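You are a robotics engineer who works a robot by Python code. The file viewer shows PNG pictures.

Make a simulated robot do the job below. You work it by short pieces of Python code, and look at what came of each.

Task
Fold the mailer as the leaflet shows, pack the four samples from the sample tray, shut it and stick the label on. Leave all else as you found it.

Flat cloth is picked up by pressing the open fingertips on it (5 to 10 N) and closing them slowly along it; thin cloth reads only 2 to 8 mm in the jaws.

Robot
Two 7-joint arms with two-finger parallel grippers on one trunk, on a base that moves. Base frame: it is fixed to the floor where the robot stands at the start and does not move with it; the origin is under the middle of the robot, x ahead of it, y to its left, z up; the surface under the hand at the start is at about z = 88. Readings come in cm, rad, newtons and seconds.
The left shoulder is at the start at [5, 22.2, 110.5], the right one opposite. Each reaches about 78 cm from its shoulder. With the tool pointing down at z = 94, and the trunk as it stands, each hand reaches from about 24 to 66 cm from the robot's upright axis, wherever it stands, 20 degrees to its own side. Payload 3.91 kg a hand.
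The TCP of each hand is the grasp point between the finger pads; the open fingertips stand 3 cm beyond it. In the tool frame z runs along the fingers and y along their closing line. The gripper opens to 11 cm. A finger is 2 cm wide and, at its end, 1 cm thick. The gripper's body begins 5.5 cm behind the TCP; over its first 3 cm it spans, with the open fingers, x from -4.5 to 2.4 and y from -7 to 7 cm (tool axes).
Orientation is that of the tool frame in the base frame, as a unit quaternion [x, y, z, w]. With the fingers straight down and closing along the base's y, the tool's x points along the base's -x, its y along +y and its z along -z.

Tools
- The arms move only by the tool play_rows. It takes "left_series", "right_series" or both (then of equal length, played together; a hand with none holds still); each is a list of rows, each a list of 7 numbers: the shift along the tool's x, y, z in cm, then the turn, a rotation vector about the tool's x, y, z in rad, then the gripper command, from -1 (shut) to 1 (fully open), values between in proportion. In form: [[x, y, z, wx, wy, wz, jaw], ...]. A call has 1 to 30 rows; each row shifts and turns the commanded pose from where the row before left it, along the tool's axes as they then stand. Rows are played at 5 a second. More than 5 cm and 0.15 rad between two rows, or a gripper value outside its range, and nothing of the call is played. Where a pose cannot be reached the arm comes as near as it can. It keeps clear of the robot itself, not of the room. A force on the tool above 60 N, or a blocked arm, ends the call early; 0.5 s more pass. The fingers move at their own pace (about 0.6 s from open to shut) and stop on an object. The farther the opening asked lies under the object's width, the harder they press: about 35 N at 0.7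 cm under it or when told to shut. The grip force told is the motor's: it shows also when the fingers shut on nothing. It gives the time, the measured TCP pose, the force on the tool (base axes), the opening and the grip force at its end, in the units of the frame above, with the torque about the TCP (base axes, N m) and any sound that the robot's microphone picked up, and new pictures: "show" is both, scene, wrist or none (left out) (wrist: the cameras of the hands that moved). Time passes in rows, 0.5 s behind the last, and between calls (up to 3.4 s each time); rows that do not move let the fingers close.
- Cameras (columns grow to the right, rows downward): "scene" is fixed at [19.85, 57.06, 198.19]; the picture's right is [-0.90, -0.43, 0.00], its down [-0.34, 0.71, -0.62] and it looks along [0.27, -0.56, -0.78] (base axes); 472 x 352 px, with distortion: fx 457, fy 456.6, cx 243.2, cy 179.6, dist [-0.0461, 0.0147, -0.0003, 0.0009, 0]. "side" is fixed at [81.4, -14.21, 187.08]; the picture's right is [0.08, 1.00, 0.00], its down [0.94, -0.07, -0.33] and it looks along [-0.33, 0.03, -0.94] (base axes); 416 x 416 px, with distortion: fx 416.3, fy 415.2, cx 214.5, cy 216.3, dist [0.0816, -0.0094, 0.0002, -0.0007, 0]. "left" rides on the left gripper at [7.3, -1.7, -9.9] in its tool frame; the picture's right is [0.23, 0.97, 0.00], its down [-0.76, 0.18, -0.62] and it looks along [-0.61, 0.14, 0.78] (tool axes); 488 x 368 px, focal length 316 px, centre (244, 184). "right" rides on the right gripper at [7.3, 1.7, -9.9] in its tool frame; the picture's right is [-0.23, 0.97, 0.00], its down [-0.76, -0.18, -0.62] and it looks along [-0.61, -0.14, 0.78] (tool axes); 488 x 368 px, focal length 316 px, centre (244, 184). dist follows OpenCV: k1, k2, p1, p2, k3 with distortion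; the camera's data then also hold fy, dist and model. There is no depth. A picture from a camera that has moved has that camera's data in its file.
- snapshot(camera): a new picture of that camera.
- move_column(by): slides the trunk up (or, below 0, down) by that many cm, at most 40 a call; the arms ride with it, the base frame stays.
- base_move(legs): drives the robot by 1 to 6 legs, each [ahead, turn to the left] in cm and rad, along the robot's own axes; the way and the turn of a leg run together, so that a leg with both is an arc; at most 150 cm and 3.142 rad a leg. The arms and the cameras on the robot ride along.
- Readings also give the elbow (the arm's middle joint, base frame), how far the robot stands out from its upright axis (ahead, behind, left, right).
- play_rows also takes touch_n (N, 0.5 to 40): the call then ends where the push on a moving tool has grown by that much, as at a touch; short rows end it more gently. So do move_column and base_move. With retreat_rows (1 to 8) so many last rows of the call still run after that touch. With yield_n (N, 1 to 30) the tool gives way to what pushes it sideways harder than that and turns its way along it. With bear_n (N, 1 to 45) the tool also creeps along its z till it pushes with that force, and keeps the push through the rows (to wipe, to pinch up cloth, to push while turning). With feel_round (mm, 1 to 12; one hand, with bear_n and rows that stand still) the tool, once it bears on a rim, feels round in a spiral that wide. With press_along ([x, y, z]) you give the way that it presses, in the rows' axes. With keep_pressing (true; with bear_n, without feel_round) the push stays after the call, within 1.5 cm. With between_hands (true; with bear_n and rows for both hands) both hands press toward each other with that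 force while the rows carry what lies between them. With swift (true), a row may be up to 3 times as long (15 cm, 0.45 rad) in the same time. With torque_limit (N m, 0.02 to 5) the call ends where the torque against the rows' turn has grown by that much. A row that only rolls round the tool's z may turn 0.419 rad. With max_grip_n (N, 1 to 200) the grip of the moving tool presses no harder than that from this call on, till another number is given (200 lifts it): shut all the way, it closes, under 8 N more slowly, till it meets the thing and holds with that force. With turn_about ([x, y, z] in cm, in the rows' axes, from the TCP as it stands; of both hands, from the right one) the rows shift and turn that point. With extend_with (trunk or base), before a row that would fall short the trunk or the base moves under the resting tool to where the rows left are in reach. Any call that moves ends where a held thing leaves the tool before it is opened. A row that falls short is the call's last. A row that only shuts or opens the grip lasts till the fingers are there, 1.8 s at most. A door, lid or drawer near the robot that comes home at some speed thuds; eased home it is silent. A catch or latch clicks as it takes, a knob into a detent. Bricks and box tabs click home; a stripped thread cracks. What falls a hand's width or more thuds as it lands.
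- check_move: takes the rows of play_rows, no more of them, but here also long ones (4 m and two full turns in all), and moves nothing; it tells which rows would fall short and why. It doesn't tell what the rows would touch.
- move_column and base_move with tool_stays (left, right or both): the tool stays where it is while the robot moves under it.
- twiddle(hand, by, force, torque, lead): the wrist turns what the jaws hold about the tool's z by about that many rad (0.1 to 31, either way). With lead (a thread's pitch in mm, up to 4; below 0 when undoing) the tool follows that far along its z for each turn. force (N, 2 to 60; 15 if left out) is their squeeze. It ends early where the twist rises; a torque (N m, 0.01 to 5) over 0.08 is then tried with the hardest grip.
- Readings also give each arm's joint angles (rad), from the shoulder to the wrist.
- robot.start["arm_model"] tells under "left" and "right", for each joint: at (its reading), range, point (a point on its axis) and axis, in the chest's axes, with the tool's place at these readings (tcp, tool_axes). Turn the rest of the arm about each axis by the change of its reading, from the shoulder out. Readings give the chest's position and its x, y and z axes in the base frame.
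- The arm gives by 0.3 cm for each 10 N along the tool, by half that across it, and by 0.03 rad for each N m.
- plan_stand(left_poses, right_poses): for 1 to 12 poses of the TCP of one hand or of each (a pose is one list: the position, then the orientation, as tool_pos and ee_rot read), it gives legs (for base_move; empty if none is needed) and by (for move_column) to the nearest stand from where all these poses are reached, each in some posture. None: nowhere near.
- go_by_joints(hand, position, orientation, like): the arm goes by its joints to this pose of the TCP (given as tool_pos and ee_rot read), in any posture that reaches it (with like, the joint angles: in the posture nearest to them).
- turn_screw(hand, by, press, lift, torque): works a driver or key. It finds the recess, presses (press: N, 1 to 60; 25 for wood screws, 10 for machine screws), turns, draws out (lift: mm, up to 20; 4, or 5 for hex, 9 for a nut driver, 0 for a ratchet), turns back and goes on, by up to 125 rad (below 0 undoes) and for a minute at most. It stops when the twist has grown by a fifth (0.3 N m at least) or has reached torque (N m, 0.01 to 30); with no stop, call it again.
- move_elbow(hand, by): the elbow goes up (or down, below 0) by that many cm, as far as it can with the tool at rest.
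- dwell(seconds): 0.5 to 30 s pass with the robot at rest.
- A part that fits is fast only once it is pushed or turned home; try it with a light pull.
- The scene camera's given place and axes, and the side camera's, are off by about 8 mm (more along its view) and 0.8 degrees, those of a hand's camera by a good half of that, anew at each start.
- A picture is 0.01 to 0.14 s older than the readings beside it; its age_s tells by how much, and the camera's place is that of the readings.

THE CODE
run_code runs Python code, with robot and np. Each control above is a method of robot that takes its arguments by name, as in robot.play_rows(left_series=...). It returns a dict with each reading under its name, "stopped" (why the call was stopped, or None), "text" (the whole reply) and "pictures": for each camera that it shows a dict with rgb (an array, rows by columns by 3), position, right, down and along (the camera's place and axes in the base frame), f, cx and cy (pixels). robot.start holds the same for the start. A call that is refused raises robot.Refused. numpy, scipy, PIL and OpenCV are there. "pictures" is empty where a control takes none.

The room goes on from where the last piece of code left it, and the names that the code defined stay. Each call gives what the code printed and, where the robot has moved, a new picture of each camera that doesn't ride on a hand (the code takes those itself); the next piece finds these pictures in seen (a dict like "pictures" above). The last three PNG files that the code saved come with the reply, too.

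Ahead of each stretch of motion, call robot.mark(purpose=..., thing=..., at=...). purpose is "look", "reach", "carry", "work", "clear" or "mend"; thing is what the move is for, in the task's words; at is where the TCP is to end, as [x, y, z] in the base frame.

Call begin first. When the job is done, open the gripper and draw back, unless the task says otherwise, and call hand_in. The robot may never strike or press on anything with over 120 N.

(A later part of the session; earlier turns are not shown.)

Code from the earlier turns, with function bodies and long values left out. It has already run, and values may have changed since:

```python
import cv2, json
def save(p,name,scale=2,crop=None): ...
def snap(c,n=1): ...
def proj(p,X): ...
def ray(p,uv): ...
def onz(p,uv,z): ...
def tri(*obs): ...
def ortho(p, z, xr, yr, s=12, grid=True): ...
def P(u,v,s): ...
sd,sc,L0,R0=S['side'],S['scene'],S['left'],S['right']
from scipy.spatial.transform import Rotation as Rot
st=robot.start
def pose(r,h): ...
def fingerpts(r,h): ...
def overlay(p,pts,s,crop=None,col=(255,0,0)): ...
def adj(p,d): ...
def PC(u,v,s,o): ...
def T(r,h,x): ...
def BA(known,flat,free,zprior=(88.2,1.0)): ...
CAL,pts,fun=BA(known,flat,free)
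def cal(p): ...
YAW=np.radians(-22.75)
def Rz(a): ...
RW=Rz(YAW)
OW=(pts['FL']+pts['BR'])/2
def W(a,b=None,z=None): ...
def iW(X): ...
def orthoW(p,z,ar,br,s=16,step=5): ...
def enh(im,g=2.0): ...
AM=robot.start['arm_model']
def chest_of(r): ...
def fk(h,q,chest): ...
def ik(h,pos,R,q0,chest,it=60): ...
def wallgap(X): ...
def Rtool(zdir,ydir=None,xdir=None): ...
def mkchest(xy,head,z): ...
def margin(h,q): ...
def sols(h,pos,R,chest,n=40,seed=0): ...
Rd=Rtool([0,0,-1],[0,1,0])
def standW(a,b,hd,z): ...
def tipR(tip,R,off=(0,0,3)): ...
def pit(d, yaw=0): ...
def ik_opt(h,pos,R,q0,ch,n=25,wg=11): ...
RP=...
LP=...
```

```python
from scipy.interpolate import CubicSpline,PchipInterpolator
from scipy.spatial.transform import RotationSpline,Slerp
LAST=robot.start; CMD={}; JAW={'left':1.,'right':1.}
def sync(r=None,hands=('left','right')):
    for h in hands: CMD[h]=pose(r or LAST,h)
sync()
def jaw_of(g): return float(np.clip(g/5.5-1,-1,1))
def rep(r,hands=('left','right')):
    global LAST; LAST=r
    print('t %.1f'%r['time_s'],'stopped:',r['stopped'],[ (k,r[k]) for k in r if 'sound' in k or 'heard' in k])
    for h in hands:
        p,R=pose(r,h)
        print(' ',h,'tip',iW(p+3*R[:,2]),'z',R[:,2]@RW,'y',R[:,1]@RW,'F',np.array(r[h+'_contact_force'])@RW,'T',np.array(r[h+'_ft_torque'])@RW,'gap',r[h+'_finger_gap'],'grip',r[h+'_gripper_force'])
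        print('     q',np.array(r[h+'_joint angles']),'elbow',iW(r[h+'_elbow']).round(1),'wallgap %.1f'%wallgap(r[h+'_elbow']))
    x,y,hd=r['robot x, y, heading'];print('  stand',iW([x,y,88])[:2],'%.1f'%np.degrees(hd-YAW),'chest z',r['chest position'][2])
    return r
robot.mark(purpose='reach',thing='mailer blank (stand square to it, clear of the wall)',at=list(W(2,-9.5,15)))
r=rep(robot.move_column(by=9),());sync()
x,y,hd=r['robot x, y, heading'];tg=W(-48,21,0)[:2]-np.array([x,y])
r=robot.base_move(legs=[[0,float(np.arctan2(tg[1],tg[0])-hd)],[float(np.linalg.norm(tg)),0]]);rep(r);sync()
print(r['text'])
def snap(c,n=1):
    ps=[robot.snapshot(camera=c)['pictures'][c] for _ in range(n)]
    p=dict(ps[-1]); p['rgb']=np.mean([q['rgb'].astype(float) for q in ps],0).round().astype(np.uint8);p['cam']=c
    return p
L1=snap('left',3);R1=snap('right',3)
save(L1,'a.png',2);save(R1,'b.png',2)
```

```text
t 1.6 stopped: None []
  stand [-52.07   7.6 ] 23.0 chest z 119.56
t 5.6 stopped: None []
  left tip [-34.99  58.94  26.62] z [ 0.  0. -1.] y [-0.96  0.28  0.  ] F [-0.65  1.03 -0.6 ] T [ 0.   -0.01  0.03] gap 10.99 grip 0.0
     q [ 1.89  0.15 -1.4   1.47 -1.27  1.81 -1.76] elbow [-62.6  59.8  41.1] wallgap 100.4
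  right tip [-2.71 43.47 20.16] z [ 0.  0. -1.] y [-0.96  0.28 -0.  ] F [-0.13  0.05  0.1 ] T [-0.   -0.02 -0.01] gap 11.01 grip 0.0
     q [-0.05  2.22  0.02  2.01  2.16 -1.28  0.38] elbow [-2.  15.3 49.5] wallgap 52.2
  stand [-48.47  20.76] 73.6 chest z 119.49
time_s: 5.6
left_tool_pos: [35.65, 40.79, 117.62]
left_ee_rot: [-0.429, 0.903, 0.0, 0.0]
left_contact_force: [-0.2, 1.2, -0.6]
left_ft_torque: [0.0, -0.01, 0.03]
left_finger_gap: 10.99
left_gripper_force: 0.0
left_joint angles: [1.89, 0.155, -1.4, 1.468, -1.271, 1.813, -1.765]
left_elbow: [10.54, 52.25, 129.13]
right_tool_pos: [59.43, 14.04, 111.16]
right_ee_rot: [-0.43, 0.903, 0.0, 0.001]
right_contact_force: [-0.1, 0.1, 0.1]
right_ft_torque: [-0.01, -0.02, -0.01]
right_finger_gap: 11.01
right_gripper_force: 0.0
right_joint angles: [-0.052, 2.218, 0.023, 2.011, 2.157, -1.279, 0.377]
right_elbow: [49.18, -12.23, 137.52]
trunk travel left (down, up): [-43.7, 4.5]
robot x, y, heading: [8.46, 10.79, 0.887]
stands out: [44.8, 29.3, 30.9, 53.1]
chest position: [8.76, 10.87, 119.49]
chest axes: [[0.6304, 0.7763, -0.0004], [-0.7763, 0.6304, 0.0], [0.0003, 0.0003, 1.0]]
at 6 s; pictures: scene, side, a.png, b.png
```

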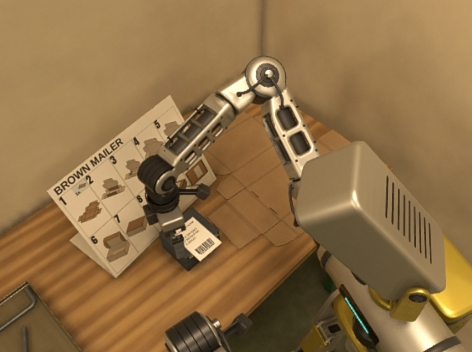

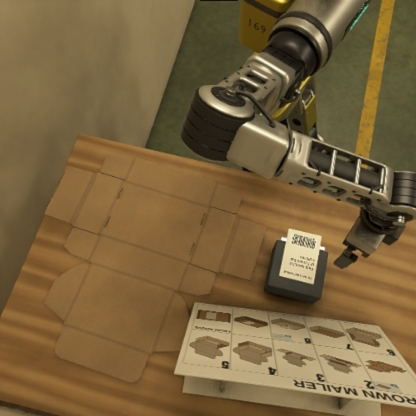

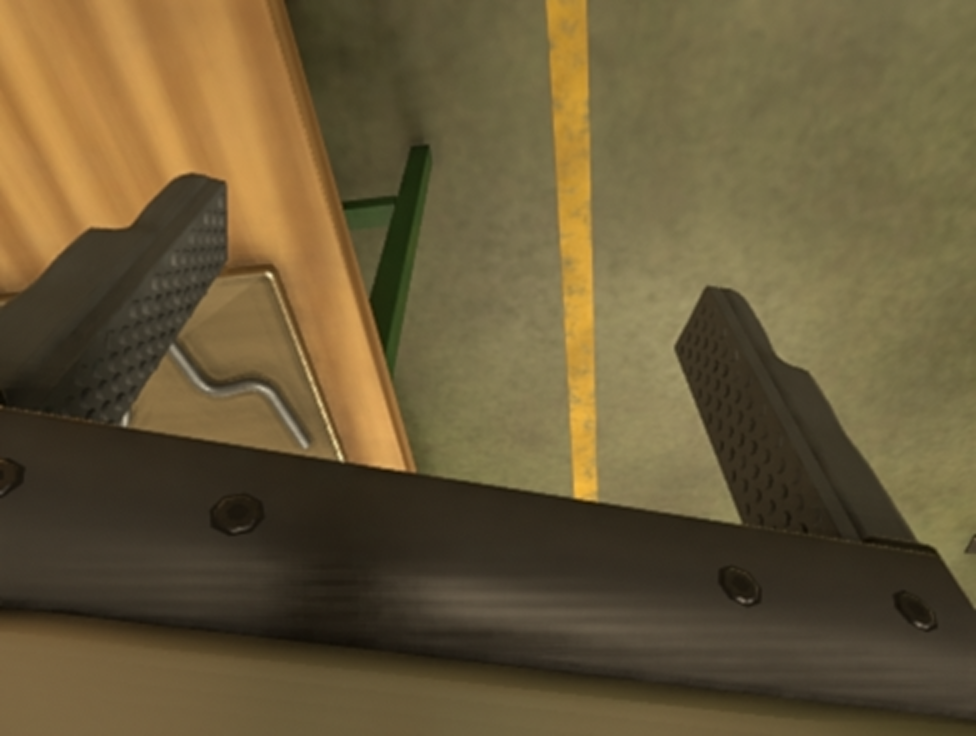

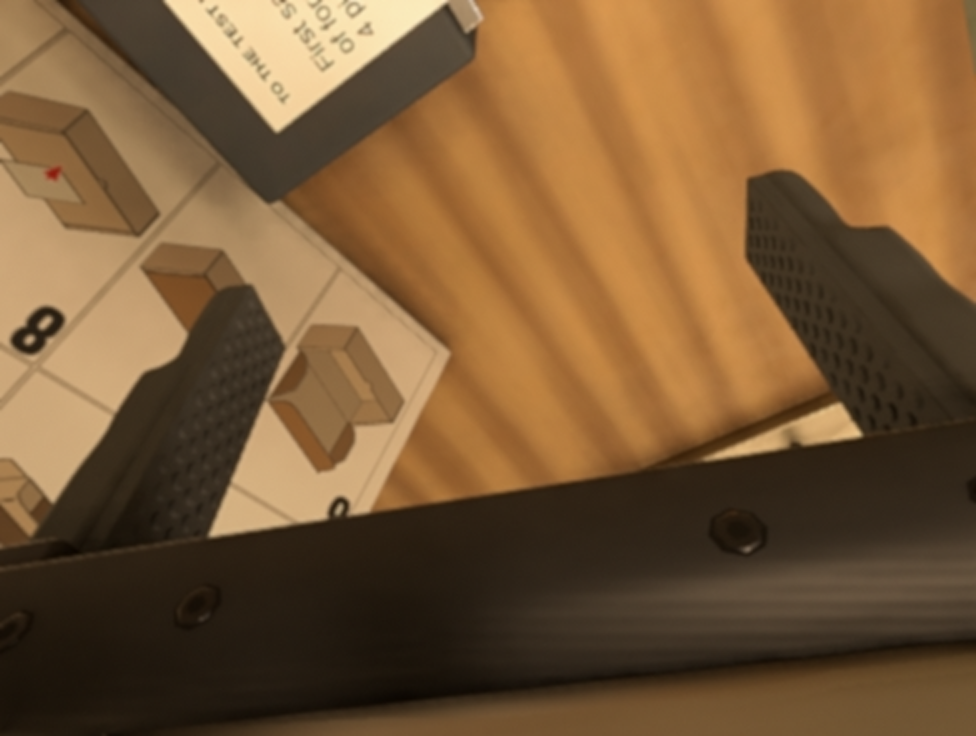

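```python
def interp(p0,R0_,p1,R1_,n):
    sl=Slerp([0,1],Rot.from_matrix([R0_,R1_]))
    return [(p0+(p1-p0)*t,sl(t).as_matrix()) for t in np.linspace(0,1,n+1)[1:]]
def track(h,q,seq,ch,opt=0,verbose=True):
    p,R,_,_=fk(h,q,ch)
    for n,tip,R1_ in seq:
        mm=9;gg=99;ee=0
        for pp,RR in interp(p,R,tipR(tip,R1_),R1_,12):
            q,e=ik_opt(h,pp,RR,q,ch,opt,wg=-50) if opt else ik(h,pp,RR,q,ch)
            mm=min(mm,margin(h,q));Pj=fk(h,q,ch)[2];gg=min(gg,wallgap(Pj[3]));ee=max(ee,e)
        p,R=pp,RR
        if verbose: print('   %-6s'%n,q,'e %.3f m %.2f gap %.0f'%(ee,mm,gg),iW(Pj[3]).round(0))
    return q
ch=standW(-48.5,20.8,-5,119.5)
RP=[('hold',(2,-9.5,0),pit(0)),('drag',(-5,-12,0),pit(0)),('dust',(7,-9,0),pit(0)),('lid',(-7.5,-10,16),Rtool([.7,.7,0],xdir=[0,0,-1])),
('earB',(-6,-13,3),pit(0)),('earF',(-24,-13,3),pit(0)),('flap0',(-15,-18,0),pit(0)),('flap1',(-15,-8,12),pit(0)),('roll',(-15,-7,1),pit(0)),('holdR',(-14,0,0),pit(10))]
for q0 in (LAST['right_joint angles'],[1.0,0.8,-1.1,1.6,1.2,-1.55,0.6],[1.0,0.8,-1.1,1.6,-1.94,1.55,-2.5],[1.9,0.7,-2.2,1.6,1.8,-1.2,0.6]):
    q,e=ik('right',tipR((-6,-10,14),pit(0)),pit(0),q0,ch);print('start',q,e)
    track('right',q,RP,ch)
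    print('  with limit avoidance');track('right',q,RP,ch,2)
```

```text
start [-0.7   2.52  0.45  1.75  2.24 -1.06  0.46] 1.8630971149575016e-05
   hold   [-1.12  2.54  0.57  1.52  2.08 -0.86  0.46] e 0.136 m 0.03 gap 18 [-24. -20.  41.]
   drag   [-1.08  2.5   0.46  1.64  2.04 -0.8   0.5 ] e 0.121 m 0.03 gap 18 [-25. -21.  41.]
   dust   [-1.12  2.54  0.6   1.46  2.1  -0.86  0.42] e 0.257 m 0.03 gap 18 [-24. -20.  41.]
   lid    [-0.47  1.14  0.22  1.95  2.83 -0.62 -1.75] e 0.147 m 0.03 gap 8 [-51. -29.  20.]
   earB   [-1.12  2.29  0.71  1.71  1.83 -1.04  0.57] e 0.000 m 0.03 gap 8 [-28. -25.  39.]
   earF   [-0.7   1.64  0.39  2.4   1.38 -1.32  0.8 ] e 0.000 m 0.06 gap 8 [-45. -32.  32.]
   flap0  [-0.96  1.97  0.48  1.97  1.6  -1.01  0.58] e 0.000 m 0.15 gap 8 [-37. -30.  37.]
   flap1  [-0.74  2.15  0.68  2.16  1.85 -1.22  0.84] e 0.000 m 0.22 gap 9 [-35. -27.  43.]
   roll   [-1.05  2.27  0.6   2.12  1.59 -0.94  0.99] e 0.000 m 0.11 gap 12 [-29. -25.  40.]
   holdR  [-1.12  2.49  0.65  2.23  1.25 -0.83  1.51] e 0.000 m 0.03 gap 13 [-24. -21.  41.]
  with limit avoidance
   hold   [-1.12  2.54  0.57  1.52  2.08 -0.86  0.46] e 0.136 m 0.03 gap 16 [-24. -20.  41.]
   drag   [-1.12  2.45  0.54  1.64  1.96 -0.86  0.54] e 0.121 m 0.03 gap 17 [-25. -22.  40.]
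   dust   [-1.12  2.54  0.6   1.46  2.1  -0.86  0.42] e 0.257 m 0.03 gap 18 [-24. -20.  41.]
   lid    [-0.41  1.03  0.25  1.95  2.62 -0.67 -1.58] e 0.147 m 0.03 gap 8 [-52. -27.  17.]
   earB   [-1.01  2.4   0.51  1.71  1.97 -0.92  0.52] e 0.000 m 0.14 gap 8 [-27. -23.  42.]
   earF   [-0.44  1.83  0.05  2.4   1.43 -1.12  0.83] e 0.000 m 0.12 gap 9 [-43. -31.  38.]
   flap0  [-0.85  2.1   0.29  1.97  1.69 -0.87  0.56] e 0.000 m 0.15 gap 9 [-35. -28.  40.]
   flap1  [-0.68  2.2   0.59  2.16  1.89 -1.16  0.82] e 0.000 m 0.33 gap 11 [-35. -26.  45.]
   roll   [-0.97  2.35  0.49  2.12  1.64 -0.84  0.99] e 0.000 m 0.18 gap 13 [-28. -24.  42.]
   holdR  [-1.1   2.52  0.62  2.23  1.25 -0.8   1.53] e 0.000 m 0.05 gap 15 [-24. -20.  41.]
start [ 1.24  0.9  -0.98  1.75  1.42 -1.93  0.68] 5.878923422882753e-05
   hold   [ 1.11  0.67 -1.12  1.3   1.19 -1.62  0.46] e 0.000 m 0.10 gap 13 [-25. -21.  21.]
   drag   [ 1.    0.91 -1.09  1.64  1.23 -1.61  0.56] e 0.000 m 0.39 gap 13 [-30. -26.  22.]
   dust   [ 1.2   0.48 -1.14  0.96  1.16 -1.58  0.32] e 0.000 m 0.39 gap 14 [-21. -16.  22.]
   lid    [-0.47  1.14  0.22  1.95  2.83 -0.62 -1.75] e 0.000 m 0.03 gap 8 [-51. -29.  20.]
   earB   [-1.12  2.29  0.71  1.71  1.83 -1.04  0.57] e 0.000 m 0.03 gap 8 [-28. -25.  39.]
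   earF   [-0.7   1.64  0.39  2.4   1.38 -1.32  0.8 ] e 0.000 m 0.06 gap 8 [-45. -32.  32.]
   flap0  [-0.96  1.97  0.48  1.97  1.6  -1.01  0.58] e 0.000 m 0.15 gap 8 [-37. -30.  37.]
   flap1  [-0.74  2.15  0.68  2.16  1.85 -1.22  0.84] e 0.000 m 0.22 gap 9 [-35. -27.  43.]
   roll   [-1.05  2.27  0.6   2.12  1.59 -0.94  0.99] e 0.000 m 0.11 gap 12 [-29. -25.  40.]
   holdR  [-1.12  2.49  0.65  2.23  1.25 -0.83  1.51] e 0.000 m 0.03 gap 13 [-24. -21.  41.]
  with limit avoidance
   hold   [ 1.44  0.71 -1.68  1.3   1.53 -1.36  0.52] e 0.000 m 0.15 gap 13 [-23. -22.  28.]
   drag   [ 1.41  0.96 -1.66  1.64  1.46 -1.36  0.61] e 0.000 m 0.65 gap 12 [-29. -27.  28.]
   dust   [ 1.44  0.52 -1.67  0.96  1.57 -1.37  0.36] e 0.000 m 0.64 gap 13 [-20. -17.  28.]
   lid    [-0.41  1.03  0.25  1.95  2.62 -0.67 -1.58] e 0.000 m 0.12 gap 8 [-52. -27.  17.]
   earB   [-1.03  2.38  0.55  1.71  1.94 -0.94  0.53] e 0.000 m 0.12 gap 8 [-27. -23.  41.]
   earF   [-0.44  1.83  0.05  2.4   1.43 -1.12  0.83] e 0.000 m 0.12 gap 9 [-43. -31.  38.]
   flap0  [-0.85  2.1   0.29  1.97  1.69 -0.87  0.56] e 0.000 m 0.15 gap 9 [-35. -28.  40.]
   flap1  [-0.68  2.2   0.59  2.16  1.89 -1.16  0.82] e 0.000 m 0.33 gap 11 [-35. -26.  45.]
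   roll   [-0.98  2.35  0.49  2.12  1.64 -0.84  0.99] e 0.000 m 0.18 gap 13 [-28. -24.  42.]
   holdR  [-1.1   2.52  0.62  2.23  1.25 -0.8   1.53] e 0.000 m 0.05 gap 15 [-24. -20.  41.]
start [ 1.25  0.9  -0.98  1.75 -1.72  1.93 -2.46] 5.734255267627785e-05
   hold   [ 1.11  0.67 -1.13  1.3  -1.95  1.61 -2.68] e 0.000 m 0.11 gap 13 [-25. -21.  21.]
   drag   [ 1.    0.91 -1.09  1.64 -1.91  1.6  -2.58] e 0.000 m 0.33 gap 13 [-30. -26.  22.]
   dust   [ 1.2   0.48 -1.14  0.96 -1.98  1.58 -2.83] e 0.000 m 0.18 gap 14 [-21. -16.  23.]
   lid    [ 2.    1.62 -2.54  1.95 -2.64 -0.66 -2.43] e 0.057 m 0.03 gap 8 [-48. -31.  30.]
   earB   [-0.83  2.54 -0.13  1.93 -2.83 -0.16 -0.96] e 0.412 m 0.03 gap 8 [-28. -21.  46.]
   earF   [-0.53  2.54 -0.19  2.4  -1.45  0.4  -2.3 ] e 0.395 m 0.03 gap 18 [-33. -20.  51.]
   flap0  [-0.78  2.37  0.04  1.97 -1.19  0.6  -2.68] e 0.000 m 0.05 gap 15 [-31. -24.  45.]
   flap1  [-0.48  2.54  0.24  2.16 -0.95  0.83 -2.52] e 0.000 m 0.03 gap 15 [-34. -19.  53.]
   roll   [-0.87  2.54  0.3   2.12 -1.36  0.63 -2.2 ] e 0.000 m 0.03 gap 18 [-27. -20.  46.]
   holdR  [-1.08  2.54  0.6   2.23 -1.89  0.78 -1.61] e 0.000 m 0.03 gap 19 [-24. -20.  42.]
  with limit avoidance
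   hold   [ 1.47  0.71 -1.73  1.3  -1.59  1.33 -2.63] e 0.000 m 0.15 gap 13 [-23. -22.  29.]
   drag   [ 1.45  0.96 -1.71  1.64 -1.66  1.33 -2.53] e 0.000 m 0.39 gap 12 [-29. -27.  29.]
   dust   [ 1.45  0.52 -1.71  0.96 -1.54  1.35 -2.78] e 0.000 m 0.22 gap 13 [-20. -17.  28.]
   lid    [ 1.76  1.61 -2.31  1.95 -2.61 -0.67 -2.45] e 0.057 m 0.02 gap 8 [-47. -32.  30.]
   earB   [-0.83  2.54 -0.13  1.93 -2.83 -0.16 -0.96] e 0.412 m 0.03 gap 8 [-28. -21.  46.]
   earF   [-0.44  1.93 -0.    2.4  -1.68  1.02 -2.29] e 0.395 m 0.03 gap 9 [-42. -30.  40.]
   flap0  [-0.86  2.08  0.31  1.97 -1.46  0.89 -2.57] e 0.000 m 0.15 gap 9 [-35. -28.  40.]
   flap1  [-0.7   2.19  0.62  2.16 -1.26  1.18 -2.32] e 0.000 m 0.32 gap 11 [-35. -26.  44.]
   roll   [-0.99  2.33  0.51  2.12 -1.52  0.86 -2.15] e 0.000 m 0.16 gap 13 [-29. -24.  42.]
   holdR  [-1.1   2.52  0.61  2.23 -1.89  0.8  -1.61] e 0.000 m 0.04 gap 15 [-24. -20.  41.]
start [ 2.13  0.89 -2.18  1.75  1.89 -1.37  0.64] 3.990003945841182e-06
   hold   [ 1.73  0.62 -2.19  1.3   1.86 -1.11  0.48] e 0.000 m 0.37 gap 14 [-22. -20.  34.]
   drag   [ 1.84  0.85 -2.28  1.64  1.73 -1.06  0.6 ] e 0.000 m 0.29 gap 14 [-27. -25.  36.]
   dust   [ 1.64  0.46 -2.13  0.96  1.94 -1.18  0.32] e 0.000 m 0.30 gap 14 [-19. -16.  32.]
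   lid    [-0.47  1.14  0.22  1.95  2.83 -0.62 -1.75] e 0.000 m 0.03 gap 8 [-51. -29.  20.]
   earB   [-1.12  2.29  0.71  1.71  1.83 -1.04  0.57] e 0.000 m 0.03 gap 8 [-28. -25.  39.]
   earF   [-0.7   1.64  0.39  2.4   1.38 -1.32  0.8 ] e 0.000 m 0.06 gap 8 [-45. -32.  32.]
   flap0  [-0.96  1.97  0.48  1.97  1.6  -1.01  0.58] e 0.000 m 0.15 gap 8 [-37. -30.  37.]
   flap1  [-0.74  2.15  0.68  2.16  1.85 -1.22  0.84] e 0.000 m 0.22 gap 9 [-35. -27.  43.]
   roll   [-1.05  2.27  0.6   2.12  1.59 -0.94  0.99] e 0.000 m 0.11 gap 12 [-29. -25.  40.]
   holdR  [-1.12  2.49  0.65  2.23  1.25 -0.83  1.51] e 0.000 m 0.03 gap 13 [-24. -21.  41.]
  with limit avoidance
   hold   [ 1.45  0.71 -1.69  1.3   1.53 -1.35  0.52] e 0.000 m 0.47 gap 13 [-23. -22.  28.]
   drag   [ 1.42  0.96 -1.67  1.64  1.46 -1.35  0.61] e 0.000 m 0.65 gap 12 [-29. -27.  28.]
   dust   [ 1.44  0.52 -1.67  0.96  1.57 -1.37  0.36] e 0.000 m 0.64 gap 13 [-20. -17.  28.]
   lid    [-0.41  1.03  0.25  1.95  2.62 -0.67 -1.58] e 0.000 m 0.12 gap 8 [-52. -27.  17.]
   earB   [-1.03  2.38  0.55  1.71  1.94 -0.94  0.53] e 0.000 m 0.12 gap 8 [-27. -23.  41.]
   earF   [-0.44  1.83  0.05  2.4   1.43 -1.12  0.83] e 0.000 m 0.12 gap 9 [-43. -31.  38.]
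   flap0  [-0.85  2.1   0.29  1.97  1.69 -0.87  0.56] e 0.000 m 0.15 gap 9 [-35. -28.  40.]
   flap1  [-0.68  2.2   0.59  2.16  1.89 -1.16  0.82] e 0.000 m 0.33 gap 11 [-35. -26.  45.]
   roll   [-0.98  2.35  0.49  2.12  1.64 -0.84  0.99] e 0.000 m 0.18 gap 13 [-29. -24.  42.]
   holdR  [-1.1   2.52  0.62  2.23  1.25 -0.8   1.53] e 0.000 m 0.05 gap 15 [-24. -20.  41.]
at 6 s; pictures: none, as the robot has not moved
```

```python
chN=chest_of(LAST);chF=standW(-48.5,20.8,-5,119.5)
def fromF(p,R): M=chN[1]@chF[1].T;return chN[0]+M@(p-chF[0]),M@R
Rg=pit(15);pg,Rg=fromF(tipR((-4,-9,19),Rg),Rg)
qg,e=ik('right',pg,Rg,[1.6,0.85,-1.7,1.75,1.6,-1.5,0.65],chN);print(qg,e)
q0=np.array(LAST['right_joint angles'])
for t in np.linspace(0,1,9):
    p,R,Pj,_=fk('right',q0+(qg-q0)*t,chN);print(iW(p+3*R[:,2]),R[:,2]@RW,iW(Pj[3]))
```

```text
[ 1.82  1.03 -1.58  1.89  1.57 -1.53  0.77] 6.324861201832701e-06
[-2.8  43.6  20.12] [ 0.  0. -1.] [-1.9  15.65 49.34]
[ 0.03 42.01 19.59] [-0.05  0.09 -0.99] [-0.41 11.55 45.55]
[ 1.   41.7  17.91] [-0.12  0.16 -0.98] [ 0.97  9.51 40.97]
[ 0.39 42.99 15.93] [-0.18  0.21 -0.96] [ 2.23  9.67 36.43]
[-1.44 45.63 14.45] [-0.23  0.23 -0.95] [ 3.3  11.82 32.74]
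[-4.   49.05 13.96] [-0.25  0.23 -0.94] [ 4.05 15.49 30.55]
[-6.7  52.63 14.58] [-0.21  0.23 -0.95] [ 4.31 19.99 30.28]
[-8.96 55.92 16.25] [-0.11  0.23 -0.97] [ 3.9  24.54 32.03]
[-10.26  58.72  18.97] [ 0.05  0.25 -0.97] [ 2.69 28.37 35.6 ]
at 6 s; pictures: none, as the robot has not moved
```

```python
r=rep(robot.go_by_joints(hand='right',position=list(map(float,pg)),orientation=list(map(float,Rot.from_matrix(Rg).as_quat())),like=list(map(float,qg))));sync()
R2=snap('right',4);save(R2['rgb'][::-1,::-1],'a.png',2.5)
print(np.array(LAST['right_joint angles'])-qg)
```

```text
t 9.6 stopped: None []
  left tip [-34.81  58.88  26.89] z [ 0. -0. -1.] y [-0.96  0.28 -0.  ] F [-1.   1.1 -0.1] T [0.02 0.01 0.03] gap 10.99 grip 0.1
     q [ 1.89  0.15 -1.39  1.46 -1.27  1.83 -1.76] elbow [-62.9  59.3  40.6] wallgap 100.0
  right tip [-10.21  58.73  19.  ] z [ 0.05  0.25 -0.97] y [-0.98  0.2  -0.  ] F [ 0.09 -0.72  0.4 ] T [ 0.02 -0.02  0.  ] gap 11.01 grip 0.0
     q [ 1.78  1.03 -1.53  1.88  1.56 -1.56  0.77] elbow [ 2.6 28.6 34.7] wallgap 65.3
  stand [-48.45  20.82] 73.6 chest z 119.26
[-0.04 -0.01  0.05 -0.01 -0.01 -0.03 -0.  ]
at 10 s; pictures: scene, side, a.png
```

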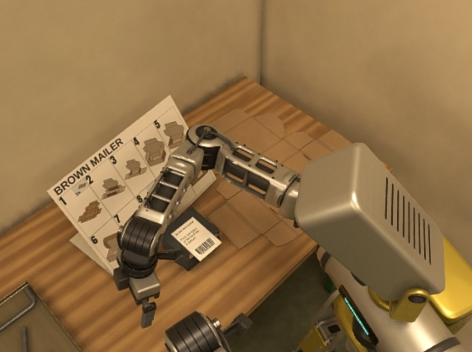

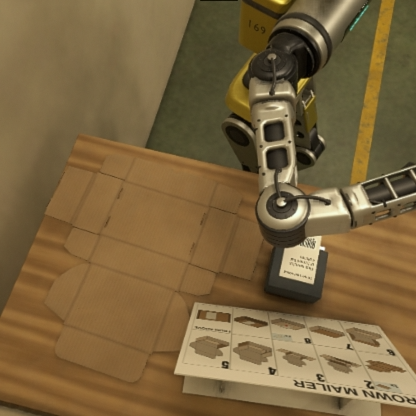

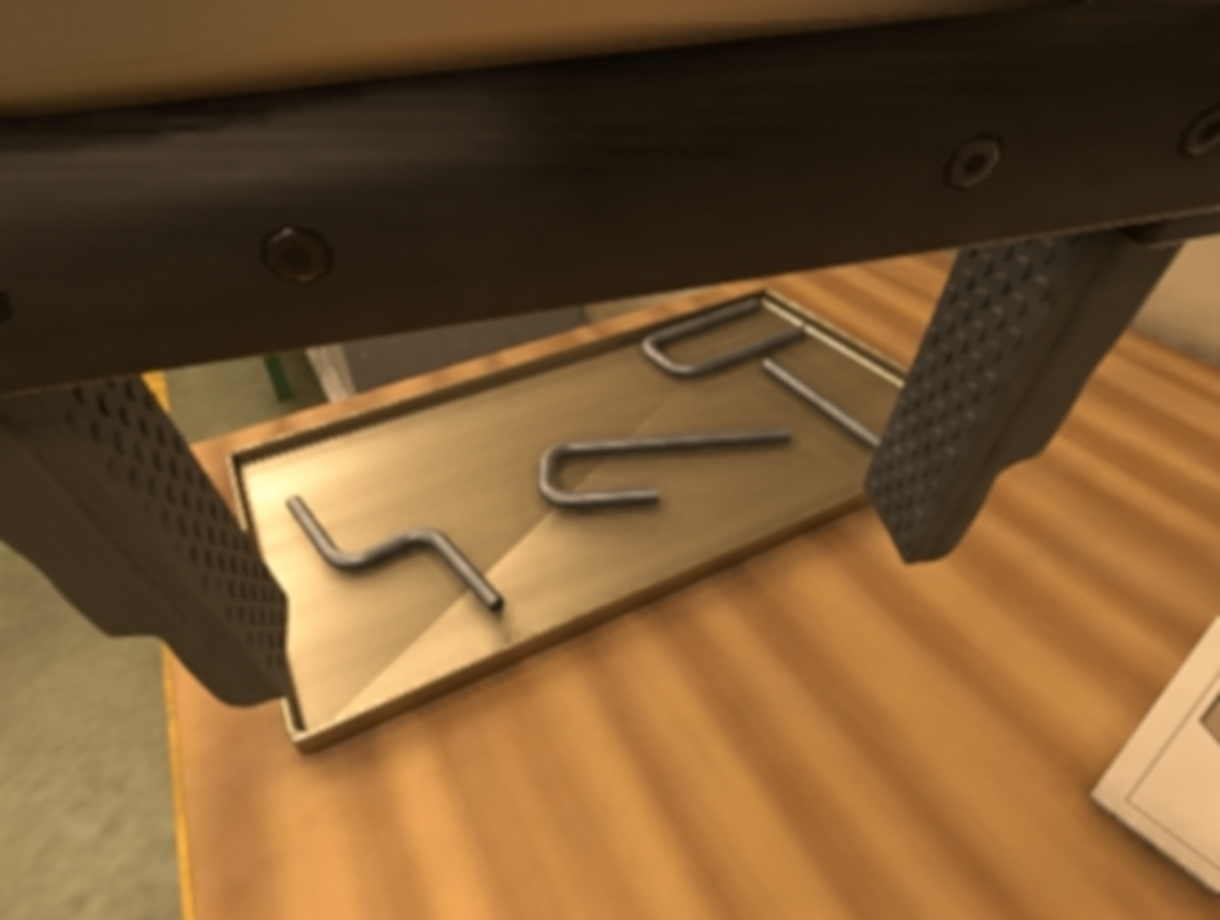

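```python
hd=LAST['robot x, y, heading'][2]
r=rep(robot.base_move(legs=[[0,float(YAW+np.radians(-5)-hd)]]));sync()
def torows(h,poses,jaws,start=None):
    p,R=start or CMD[h];rows=[]
    for (p1,R1_),j in zip(poses,jaws):
        d=R.T@(p1-p);w=Rot.from_matrix(R.T@R1_).as_rotvec()
        rows.append([*map(float,d),*map(float,w),float(np.clip(j,-1,1))]);p,R=p1,R1_
    return rows
def curve(h,wps,start=None,jaw0=None):
    # wps: list of (tcp,R,jaw); dense smooth curve with a 'length' measure
    p0,R0_=start or CMD[h]
    ps=np.array([p0]+[w[0] for w in wps]);Rs=Rot.from_matrix([R0_]+[w[1] for w in wps]);js=np.array([JAW[h] if jaw0 is None else jaw0]+[w[2] for w in wps])
    seg=np.maximum(np.maximum(np.linalg.norm(np.diff(ps,axis=0),axis=1),30*(Rs[:-1].inv()*Rs[1:]).magnitude()),1e-3)
    s=np.r_[0,np.cumsum(seg)];ss=np.linspace(0,s[-1],400)
    pp=PchipInterpolator(s,ps@RW)(ss)@RW.T if len(wps)>1 else ps[0]+np.outer(ss/s[-1],ps[1]-ps[0])
    RR=Slerp(s,Rs)(ss);jj=np.interp(ss,s,js)
    L=np.r_[0,np.cumsum(np.maximum(np.linalg.norm(np.diff(pp,axis=0),axis=1),30*(RR[:-1].inv()*RR[1:]).magnitude()))]
    return pp,RR,jj,L+np.arange(400)*1e-7
def ease(n,k=3):
    v=np.array([min(1,(i+1)/(min(k,2)+.5),(n-i)/(k+.5)) for i in range(n)]) if k else np.ones(n)
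    return np.cumsum(v)/v.sum()
def nrows(L,step,k=3):
    for n in range(1,200):
        if np.diff(np.r_[0,ease(n,k)]).max()*L<=step: return n
def sample(cv,n,k=3):
    pp,RR,jj,L=cv;u=np.interp(ease(n,k)*L[-1],L,np.arange(400));u=np.clip(u,0,399)
    ps=np.stack([np.interp(u,np.arange(400),pp[:,i]) for i in range(3)],1)
    Rs=Slerp(np.arange(400),RR)(u).as_matrix()
    return list(zip(ps,Rs)),np.interp(u,np.arange(400),jj)
def wp(tip,R,g,off=(0,0,3)): return (tipR(tip,R,off),R,jaw_of(g))
def plan(left=None,right=None,step=4.0,k=3,n=None):
    cv={h:curve(h,w) for h,w in(('left',left),('right',right)) if w}
    n=n or max(nrows(c[3][-1],step,k) for c in cv.values())
    return {h:sample(c,n,k) for h,c in cv.items()}
def predict(pl,opt=1,every=3):
    ch=chest_of(LAST)
    for h,(ps,js) in pl.items():
        q=np.array(LAST[h+'_joint angles']);mm=9;gg=99;ee=0
        for p,R in ps:
            q,e=ik_opt(h,p,R,q,ch,opt,wg=-50);mm=min(mm,margin(h,q));Pj=fk(h,q,ch)[2];gg=min(gg,wallgap(Pj[3]),wallgap(Pj[5])+1);ee=max(ee,e)
        print(' pred',h,len(ps),'rows',q,'e %.3f margin %.2f wallgap %.0f'%(ee,mm,gg),'elbow',iW(Pj[3]).round(0),'wrist',iW(Pj[5]).round(0))
def check(pl):
    predict(pl)
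    kw={h+'_series':torows(h,*pl[h])[:30] for h in pl}
    print(robot.check_move(**kw)['text'])
def play(pl,hold=0,quiet=False,**kw):
    pl={h:(list(ps)+[ps[-1]]*hold,list(js)+[js[-1]]*hold) for h,(ps,js) in pl.items()}
    n=len(next(iter(pl.values()))[0])
    for i in range(0,n,30):
        a={h+'_series':torows(h,pl[h][0][i:i+30],pl[h][1][i:i+30]) for h in pl}
        r=robot.play_rows(**a,**kw)
        for h in pl: CMD[h]=pl[h][0][min(i+30,n)-1];JAW[h]=pl[h][1][min(i+30,n)-1]
        if r['stopped'] or 'bear_n' in kw or 'yield_n' in kw:
            sync(r,list(pl))
            if r['stopped']: break
    rep(r,() if quiet else list(pl))
    extra=[l for l in r['text'].split('\n') if not any(l.startswith(s) for s in('time_s','left_','right_','trunk travel','robot x','stands out','chest '))]
    if extra: print('  TEXT',extra)
    for h in pl:
        p,R=pose(r,h);print('  err',h,(p-CMD[h][0])@RW,Rot.from_matrix(R@CMD[h][1].T).as_rotvec(degrees=True)@RW)
    return r
pl=plan(right=[wp((1,-9.5,1.2),pit(0),11)],left=[wp((-24,5,9),pit(30),0)])
check(pl)
```

```text
t 13.4 stopped: None []
  left tip [-8.17 16.16 26.63] z [ 0.  0. -1.] y [0.06 1.   0.  ] F [-0.24 -0.21 -0.6 ] T [0.01 0.02 0.03] gap 10.99 grip 0.1
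     q [ 1.89  0.15 -1.39  1.46 -1.27  1.83 -1.76] elbow [-13.6  43.4  41.2] wallgap 81.1
  right tip [-2.82 -7.77 19.02] z [ 0.26  0.01 -0.97] y [-0.03  1.    0.  ] F [ 1.2  0.5 -0.8] T [-0.01 -0.01  0.  ] gap 11.01 grip 0.0
     q [ 1.78  1.03 -1.53  1.88  1.56 -1.56  0.77] elbow [-29.2 -27.4  34.7] wallgap 11.1
  stand [-48.31  20.96] -3.3 chest z 119.28
 pred left 9 rows [ 1.37 -0.37 -1.61  1.88 -2.16  1.98 -0.94] e 0.037 margin 0.03 wallgap 46 elbow [-16.  28.  26.] wrist [-34.   6.  28.]
 pred right 9 rows [ 1.49  0.8  -1.72  1.42  1.55 -1.36  0.57] e 0.000 margin 0.48 wallgap 12 elbow [-24. -23.  29.] wrist [ 1. -9. 23.]
every row is in reach
at 13 s; pictures: scene, side
```

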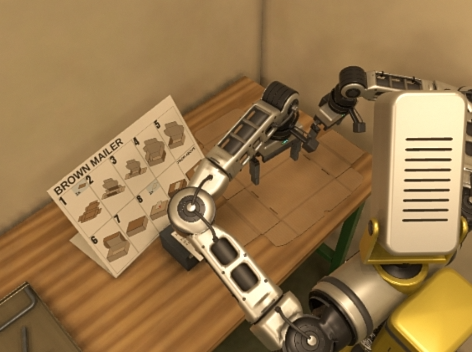

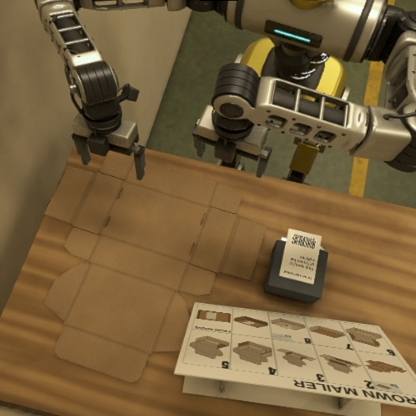

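```python
def Ry(d): return Rot.from_rotvec([0,np.radians(d),0]).as_matrix()
def Rx(d): return Rot.from_rotvec([np.radians(d),0,0]).as_matrix()
def ori(yaw=0,fwd=0,left=0):
    # down, turned by yaw; then tipped so that it points ahead by fwd and to the left by left (degrees)
    return RW@Ry(-fwd)@Rx(left)@Rz(np.radians(yaw))@np.diag([-1.,1,-1])
ch=chest_of(LAST)
for yaw in(-90,90):
  for f in (20,30):
    R=ori(yaw,f);g=9;s=-1 if yaw<0 else 1
    print(yaw,f,R[:,0]@RW,R[:,1]@RW,R[:,2]@RW)
    off=np.array([0,s*g/2,3])
    seq=[(n,iW(W(t)-R@off+R@np.array([0,0,3])),R) for n,t in(('pre',(-24,5,5)),('low',(-21,5,-2.5)),('mid',(-17.5,5,4.5)),('end',(-12.5,5,5)))]
    track('left',np.array(LAST['left_joint angles']),seq+[('hold',(-6,8,0),ori(0,10))],ch,1)
```

```text
-90 20 [-0.  1. -0.] [0.94 0.   0.34] [ 0.34  0.   -0.94]
   pre    [ 1.72 -0.31 -1.78  1.75 -1.78  1.48 -2.56] e 0.000 m 0.09 gap 68 [-15.  30.  35.]
   low    [ 1.49 -0.29 -1.9   1.62 -1.99  1.43 -2.64] e 0.000 m 0.09 gap 68 [-15.  31.  28.]
   mid    [ 1.71 -0.24 -1.82  1.61 -1.78  1.4  -2.76] e 0.000 m 0.12 gap 69 [-14.  32.  35.]
   end    [ 1.73 -0.22 -1.85  1.47 -1.73  1.34 -2.91] e 0.000 m 0.09 gap 70 [-14.  33.  35.]
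   hold   [ 1.45 -0.1  -1.75  1.35 -1.83  1.38 -1.58] e 0.000 m 0.19 gap 71 [-13.  36.  27.]
-90 30 [-0.  1. -0.] [0.87 0.   0.5 ] [ 0.5   0.   -0.87]
   pre    [ 1.65 -0.37 -1.77  1.8  -1.96  1.66 -2.46] e 0.000 m 0.03 gap 66 [-16.  29.  33.]
   low    [ 1.44 -0.33 -1.91  1.68 -2.17  1.58 -2.53] e 0.000 m 0.03 gap 66 [-15.  30.  27.]
   mid    [ 1.74 -0.3  -1.86  1.69 -1.92  1.47 -2.6 ] e 0.000 m 0.07 gap 67 [-15.  30.  35.]
   end    [ 1.74 -0.25 -1.87  1.58 -1.91  1.41 -2.75] e 0.000 m 0.11 gap 68 [-14.  32.  35.]
   hold   [ 1.46 -0.1  -1.77  1.35 -1.82  1.36 -1.58] e 0.000 m 0.16 gap 70 [-13.  36.  28.]
90 20 [-0. -1. -0.] [-0.94  0.   -0.34] [ 0.34  0.   -0.94]
   pre    [ 1.71 -0.31 -1.78  1.75 -1.78  1.48  0.58] e 0.000 m 0.09 gap 68 [-15.  30.  35.]
   low    [ 1.36 -0.25 -1.81  1.62 -2.11  1.55  0.44] e 0.000 m 0.09 gap 68 [-15.  32.  25.]
   mid    [ 1.65 -0.23 -1.78  1.61 -1.84  1.46  0.37] e 0.000 m 0.15 gap 69 [-14.  32.  33.]
   end    [ 1.62 -0.19 -1.75  1.47 -1.85  1.45  0.2 ] e 0.000 m 0.18 gap 70 [-14.  33.  32.]
   hold   [ 1.44 -0.1  -1.75  1.35 -1.84  1.38 -1.58] e 0.000 m 0.22 gap 71 [-13.  36.  27.]
90 30 [-0. -1. -0.] [-0.87  0.   -0.5 ] [ 0.5   0.   -0.87]
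   pre    [ 1.65 -0.37 -1.77  1.8  -1.96  1.66  0.68] e 0.000 m 0.03 gap 66 [-16.  29.  33.]
   low    [ 1.38 -0.31 -1.87  1.68 -2.23  1.64  0.57] e 0.000 m 0.03 gap 66 [-16.  30.  25.]
   mid    [ 1.67 -0.28 -1.81  1.69 -1.97  1.54  0.51] e 0.000 m 0.09 gap 68 [-15.  31.  34.]
   end    [ 1.64 -0.22 -1.79  1.58 -2.    1.5   0.35] e 0.000 m 0.13 gap 69 [-14.  33.  33.]
   hold   [ 1.45 -0.1  -1.76  1.35 -1.82  1.37 -1.58] e 0.000 m 0.21 gap 71 [-13.  36.  27.]
at 13 s; pictures: none, as the robot has not moved
```

```python
for yaw,g in((90,9),(0,0),(45,0)):
  for f in (20,30):
    R=ori(yaw,f);s=-1 if yaw<0 else 1
    print(yaw,f,R[:,0]@RW,R[:,1]@RW,R[:,2]@RW)
    off=np.array([0,s*g/2,3])
    seq=[(n,iW(W(t)-R@off+R@np.array([0,0,3])),R) for n,t in(('pre',(-24,-7,5)),('low',(-21,-7,-2.5)),('mid',(-17.5,-7,4.5)),('end',(-12.5,-7,5)))]
    track('right',np.array(LAST['right_joint angles']),seq+[('dust',(7,-9,0),ori(0,0))],ch,1)
track('left',np.array(LAST['left_joint angles']),[('hold',(1.5,9.5,0),ori(0,10)),('hold',(-5.5,7,0),ori(0,10)),('hold',(-13.5,13,0),ori(0,10))],ch,1)
```

```text
90 20 [-0. -1. -0.] [-0.94  0.   -0.34] [ 0.34  0.   -0.94]
   pre    [ 1.82  1.43 -2.04  2.48  1.17 -1.24 -0.51] e 0.121 m 0.03 gap 8 [-40. -31.  32.]
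   low    [ 1.77  1.28 -2.33  2.44  0.78 -1.05 -0.24] e 0.111 m 0.03 gap 8 [-36. -30.  32.]
   mid    [ 1.49  1.32 -1.69  2.4   1.1  -1.28 -0.48] e 0.000 m 0.08 gap 9 [-37. -30.  30.]
   end    [ 1.4   1.2  -1.53  2.22  1.15 -1.31 -0.56] e 0.000 m 0.12 gap 9 [-34. -29.  29.]
   dust   [ 1.43  0.58 -1.64  1.03  1.55 -1.38  0.39] e 0.000 m 0.36 gap 10 [-20. -18.  27.]
90 30 [-0. -1. -0.] [-0.87  0.   -0.5 ] [ 0.5   0.   -0.87]
   pre    [ 2.25  1.5  -2.54  2.48  1.01 -1.07 -0.54] e 0.221 m 0.03 gap 8 [-43. -31.  32.]
   low    [ 1.81  1.32 -2.5   2.48  0.44 -0.99 -0.07] e 0.210 m 0.03 gap 8 [-38. -31.  32.]
   mid    [ 2.14  1.31 -2.45  2.48  0.89 -1.06 -0.29] e 0.053 m 0.03 gap 9 [-38. -31.  35.]
   end    [ 1.72  1.27 -1.95  2.36  0.94 -1.14 -0.39] e 0.028 m 0.03 gap 9 [-36. -30.  32.]
   dust   [ 1.43  0.58 -1.64  1.03  1.55 -1.38  0.39] e 0.000 m 0.23 gap 9 [-20. -18.  27.]
0 20 [-0.94  0.   -0.34] [0. 1. 0.] [ 0.34  0.   -0.94]
   pre    [ 2.19  1.5  -2.54  2.48  1.13 -1.14  0.99] e 0.222 m 0.03 gap 8 [-43. -31.  32.]
   low    [ 1.78  1.32 -2.5   2.48  0.61 -1.01  1.41] e 0.210 m 0.03 gap 8 [-38. -31.  31.]
   mid    [ 2.12  1.31 -2.47  2.48  1.04 -1.1   1.21] e 0.054 m 0.03 gap 8 [-38. -31.  35.]
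   end    [ 1.73  1.28 -1.99  2.37  1.09 -1.19  1.13] e 0.034 m 0.03 gap 9 [-36. -30.  32.]
   dust   [ 1.45  0.58 -1.68  1.03  1.58 -1.36  0.39] e 0.000 m 0.23 gap 9 [-20. -18.  28.]
0 30 [-0.87  0.   -0.5 ] [0. 1. 0.] [ 0.5   0.   -0.87]
   pre    [ 2.07  1.73 -2.54  2.48  0.87 -0.98  0.86] e 0.295 m 0.03 gap 8 [-49. -31.  28.]
   low    [ 1.62  1.37 -2.52  2.48  0.2  -0.97  1.58] e 0.281 m 0.03 gap 8 [-39. -31.  30.]
   mid    [ 2.06  1.38 -2.52  2.48  0.77 -1.    1.27] e 0.126 m 0.03 gap 8 [-40. -31.  33.]
   end    [ 1.97  1.31 -2.35  2.48  0.79 -1.07  1.33] e 0.115 m 0.03 gap 8 [-37. -30.  34.]
   dust   [ 1.46  0.58 -1.71  1.03  1.6  -1.35  0.39] e 0.000 m 0.13 gap 9 [-20. -18.  28.]
45 20 [-0.66 -0.71 -0.24] [-0.66  0.71 -0.24] [ 0.34  0.   -0.94]
   pre    [ 2.19  1.5  -2.54  2.48  1.13 -1.14  0.21] e 0.222 m 0.03 gap 8 [-43. -31.  32.]
   low    [ 1.78  1.32 -2.5   2.48  0.61 -1.01  0.62] e 0.210 m 0.03 gap 8 [-38. -31.  31.]
   mid    [ 2.12  1.31 -2.47  2.48  1.04 -1.1   0.42] e 0.054 m 0.03 gap 8 [-38. -31.  35.]
   end    [ 1.73  1.28 -1.99  2.37  1.09 -1.19  0.35] e 0.034 m 0.03 gap 9 [-36. -30.  32.]
   dust   [ 1.44  0.58 -1.67  1.03  1.57 -1.37  0.39] e 0.000 m 0.23 gap 9 [-20. -18.  28.]
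45 30 [-0.61 -0.71 -0.35] [-0.61  0.71 -0.35] [ 0.5   0.   -0.87]
   pre    [ 2.07  1.73 -2.54  2.48  0.87 -0.98  0.08] e 0.295 m 0.03 gap 8 [-49. -31.  28.]
   low    [ 1.62  1.36 -2.52  2.48  0.2  -0.97  0.79] e 0.281 m 0.03 gap 8 [-39. -31.  30.]
   mid    [ 2.06  1.38 -2.52  2.48  0.77 -1.    0.48] e 0.126 m 0.03 gap 8 [-40. -31.  33.]
   end    [ 1.97  1.31 -2.35  2.48  0.79 -1.07  0.54] e 0.115 m 0.03 gap 8 [-37. -30.  34.]
   dust   [ 1.45  0.58 -1.68  1.03  1.58 -1.36  0.39] e 0.000 m 0.12 gap 9 [-20. -18.  28.]
   hold   [ 1.45 -0.12 -1.75  1.06 -1.77  1.32 -1.86] e 0.000 m 0.25 gap 73 [-13.  36.  27.]
   hold   [ 1.43 -0.13 -1.73  1.28 -1.84  1.38 -1.61] e 0.000 m 0.27 gap 73 [-13.  35.  27.]
   hold   [ 1.51  0.05 -1.84  1.79 -1.86  1.37 -1.28] e 0.000 m 0.29 gap 73 [-12.  40.  29.]
at 13 s; pictures: none, as the robot has not moved
```

```python
RH=ori(0,10)
NP=(0,5.5,3)   # right hand, yaw 90: pad edge of the finger nearest to me
pl=plan(left=[wp((0.5,10.5,8),RH,11),wp((1.5,9.5,1.0),RH,11)],right=[wp((-21.3,-11,5),ori(90,6),11,NP)])
check(pl)
robot.mark(purpose='reach',thing='mailer blank',at=list(tipR((1.5,9.5,.3),RH)))
r=play(pl)
```

```text
pred left 14 rows [ 1.45 -0.11 -1.71  1.07 -1.79  1.35 -1.86] e 0.000 margin 0.23 wallgap 47 elbow [-13.  36.  28.] wrist [-2. 10. 23.]
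 pred right 14 rows [ 1.39  1.38 -1.53  2.27  1.38 -1.42 -0.73] e 0.000 margin 0.24 wallgap 8 elbow [-39. -31.  30.] wrist [-18. -11.  27.]
every row is in reach
t 16.6 stopped: None []
  left tip [1.52 9.64 1.08] z [ 0.17 -0.   -0.98] y [-0.  1. -0.] F [-0.17  0.15 -0.7 ] T [-0.01  0.01 -0.02] gap 10.99 grip 0.0
     q [ 1.5  -0.1  -1.79  1.09 -1.71  1.3  -1.84] elbow [-12.9  35.7  29. ] wallgap 73.3
  right tip [-15.76 -10.97   5.51] z [ 0.11  0.   -0.99] y [-0.99  0.   -0.11] F [-0.71  0.14 -0.7 ] T [ 0.    0.02 -0.02] gap 11.01 grip 0.0
     q [ 1.52  1.38 -1.68  2.27  1.38 -1.38 -0.72] elbow [-38.8 -31.   30.7] wallgap 8.2
  stand [-48.31  20.96] -3.3 chest z 119.51
  TEXT ["left joints allow a turn about the tool's z of: [1.047, -4.887]", "right joints allow a turn about the tool's z of: [3.665, -2.269]"]
  err left [0.02 0.14 0.08] [-0.12  0.03  0.17]
  err right [ 0.06  0.02 -0.07] [ 0.17 -0.17 -0.12]
at 17 s; pictures: scene, side
```

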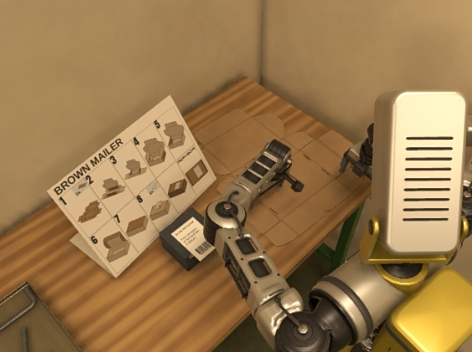

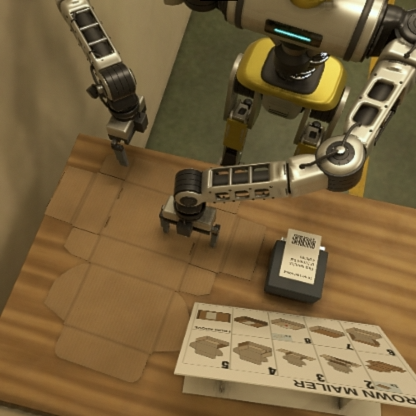

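```python
def line(h,dW,n,g=None):
    p,R=CMD[h];d=RW@np.array(dW,float)
    return {h:([(p+d*(i+1)/n,R) for i in range(n)],[JAW[h] if g is None else jaw_of(g)]*n)}
r=play(line('left',(0,0,-1.5),8),touch_n=3)
L2=snap('left',3);R3=snap('right',3)
save(L2,'a.png',2);save(R3,'b.png',2)
save(enh(orthoW(cal(R3),.2,(-24,-4),(-25,10),30,2)),'c.png',1)
```

```text
t 18.3 stopped: stopped in row 6 (left hand): the force on the tool changed by as much as was asked; the commanded pose now lies on the row's line, as far along as the tool got []
  left tip [1.55 9.6  0.51] z [ 0.18 -0.   -0.98] y [-0.  1. -0.] F [0.21 1.06 1.1 ] T [0.02 0.01 0.01] gap 10.99 grip 0.1
     q [ 1.49 -0.11 -1.8   1.07 -1.71  1.29 -1.84] elbow [-13.1  35.6  28.5] wallgap 73.2
  stand [-48.31  20.96] -3.3 chest z 119.5
  TEXT ["left joints allow a turn about the tool's z of: [1.047, -4.887]", "stopped in row 6 (left hand): the force on the tool changed by as much as was asked; the commanded pose now lies on the row's line, as far along as the tool got"]
  err left [0. 0. 0.] [0. 0. 0.]
at 18 s; pictures: scene, side, a.png, b.png, c.png
```

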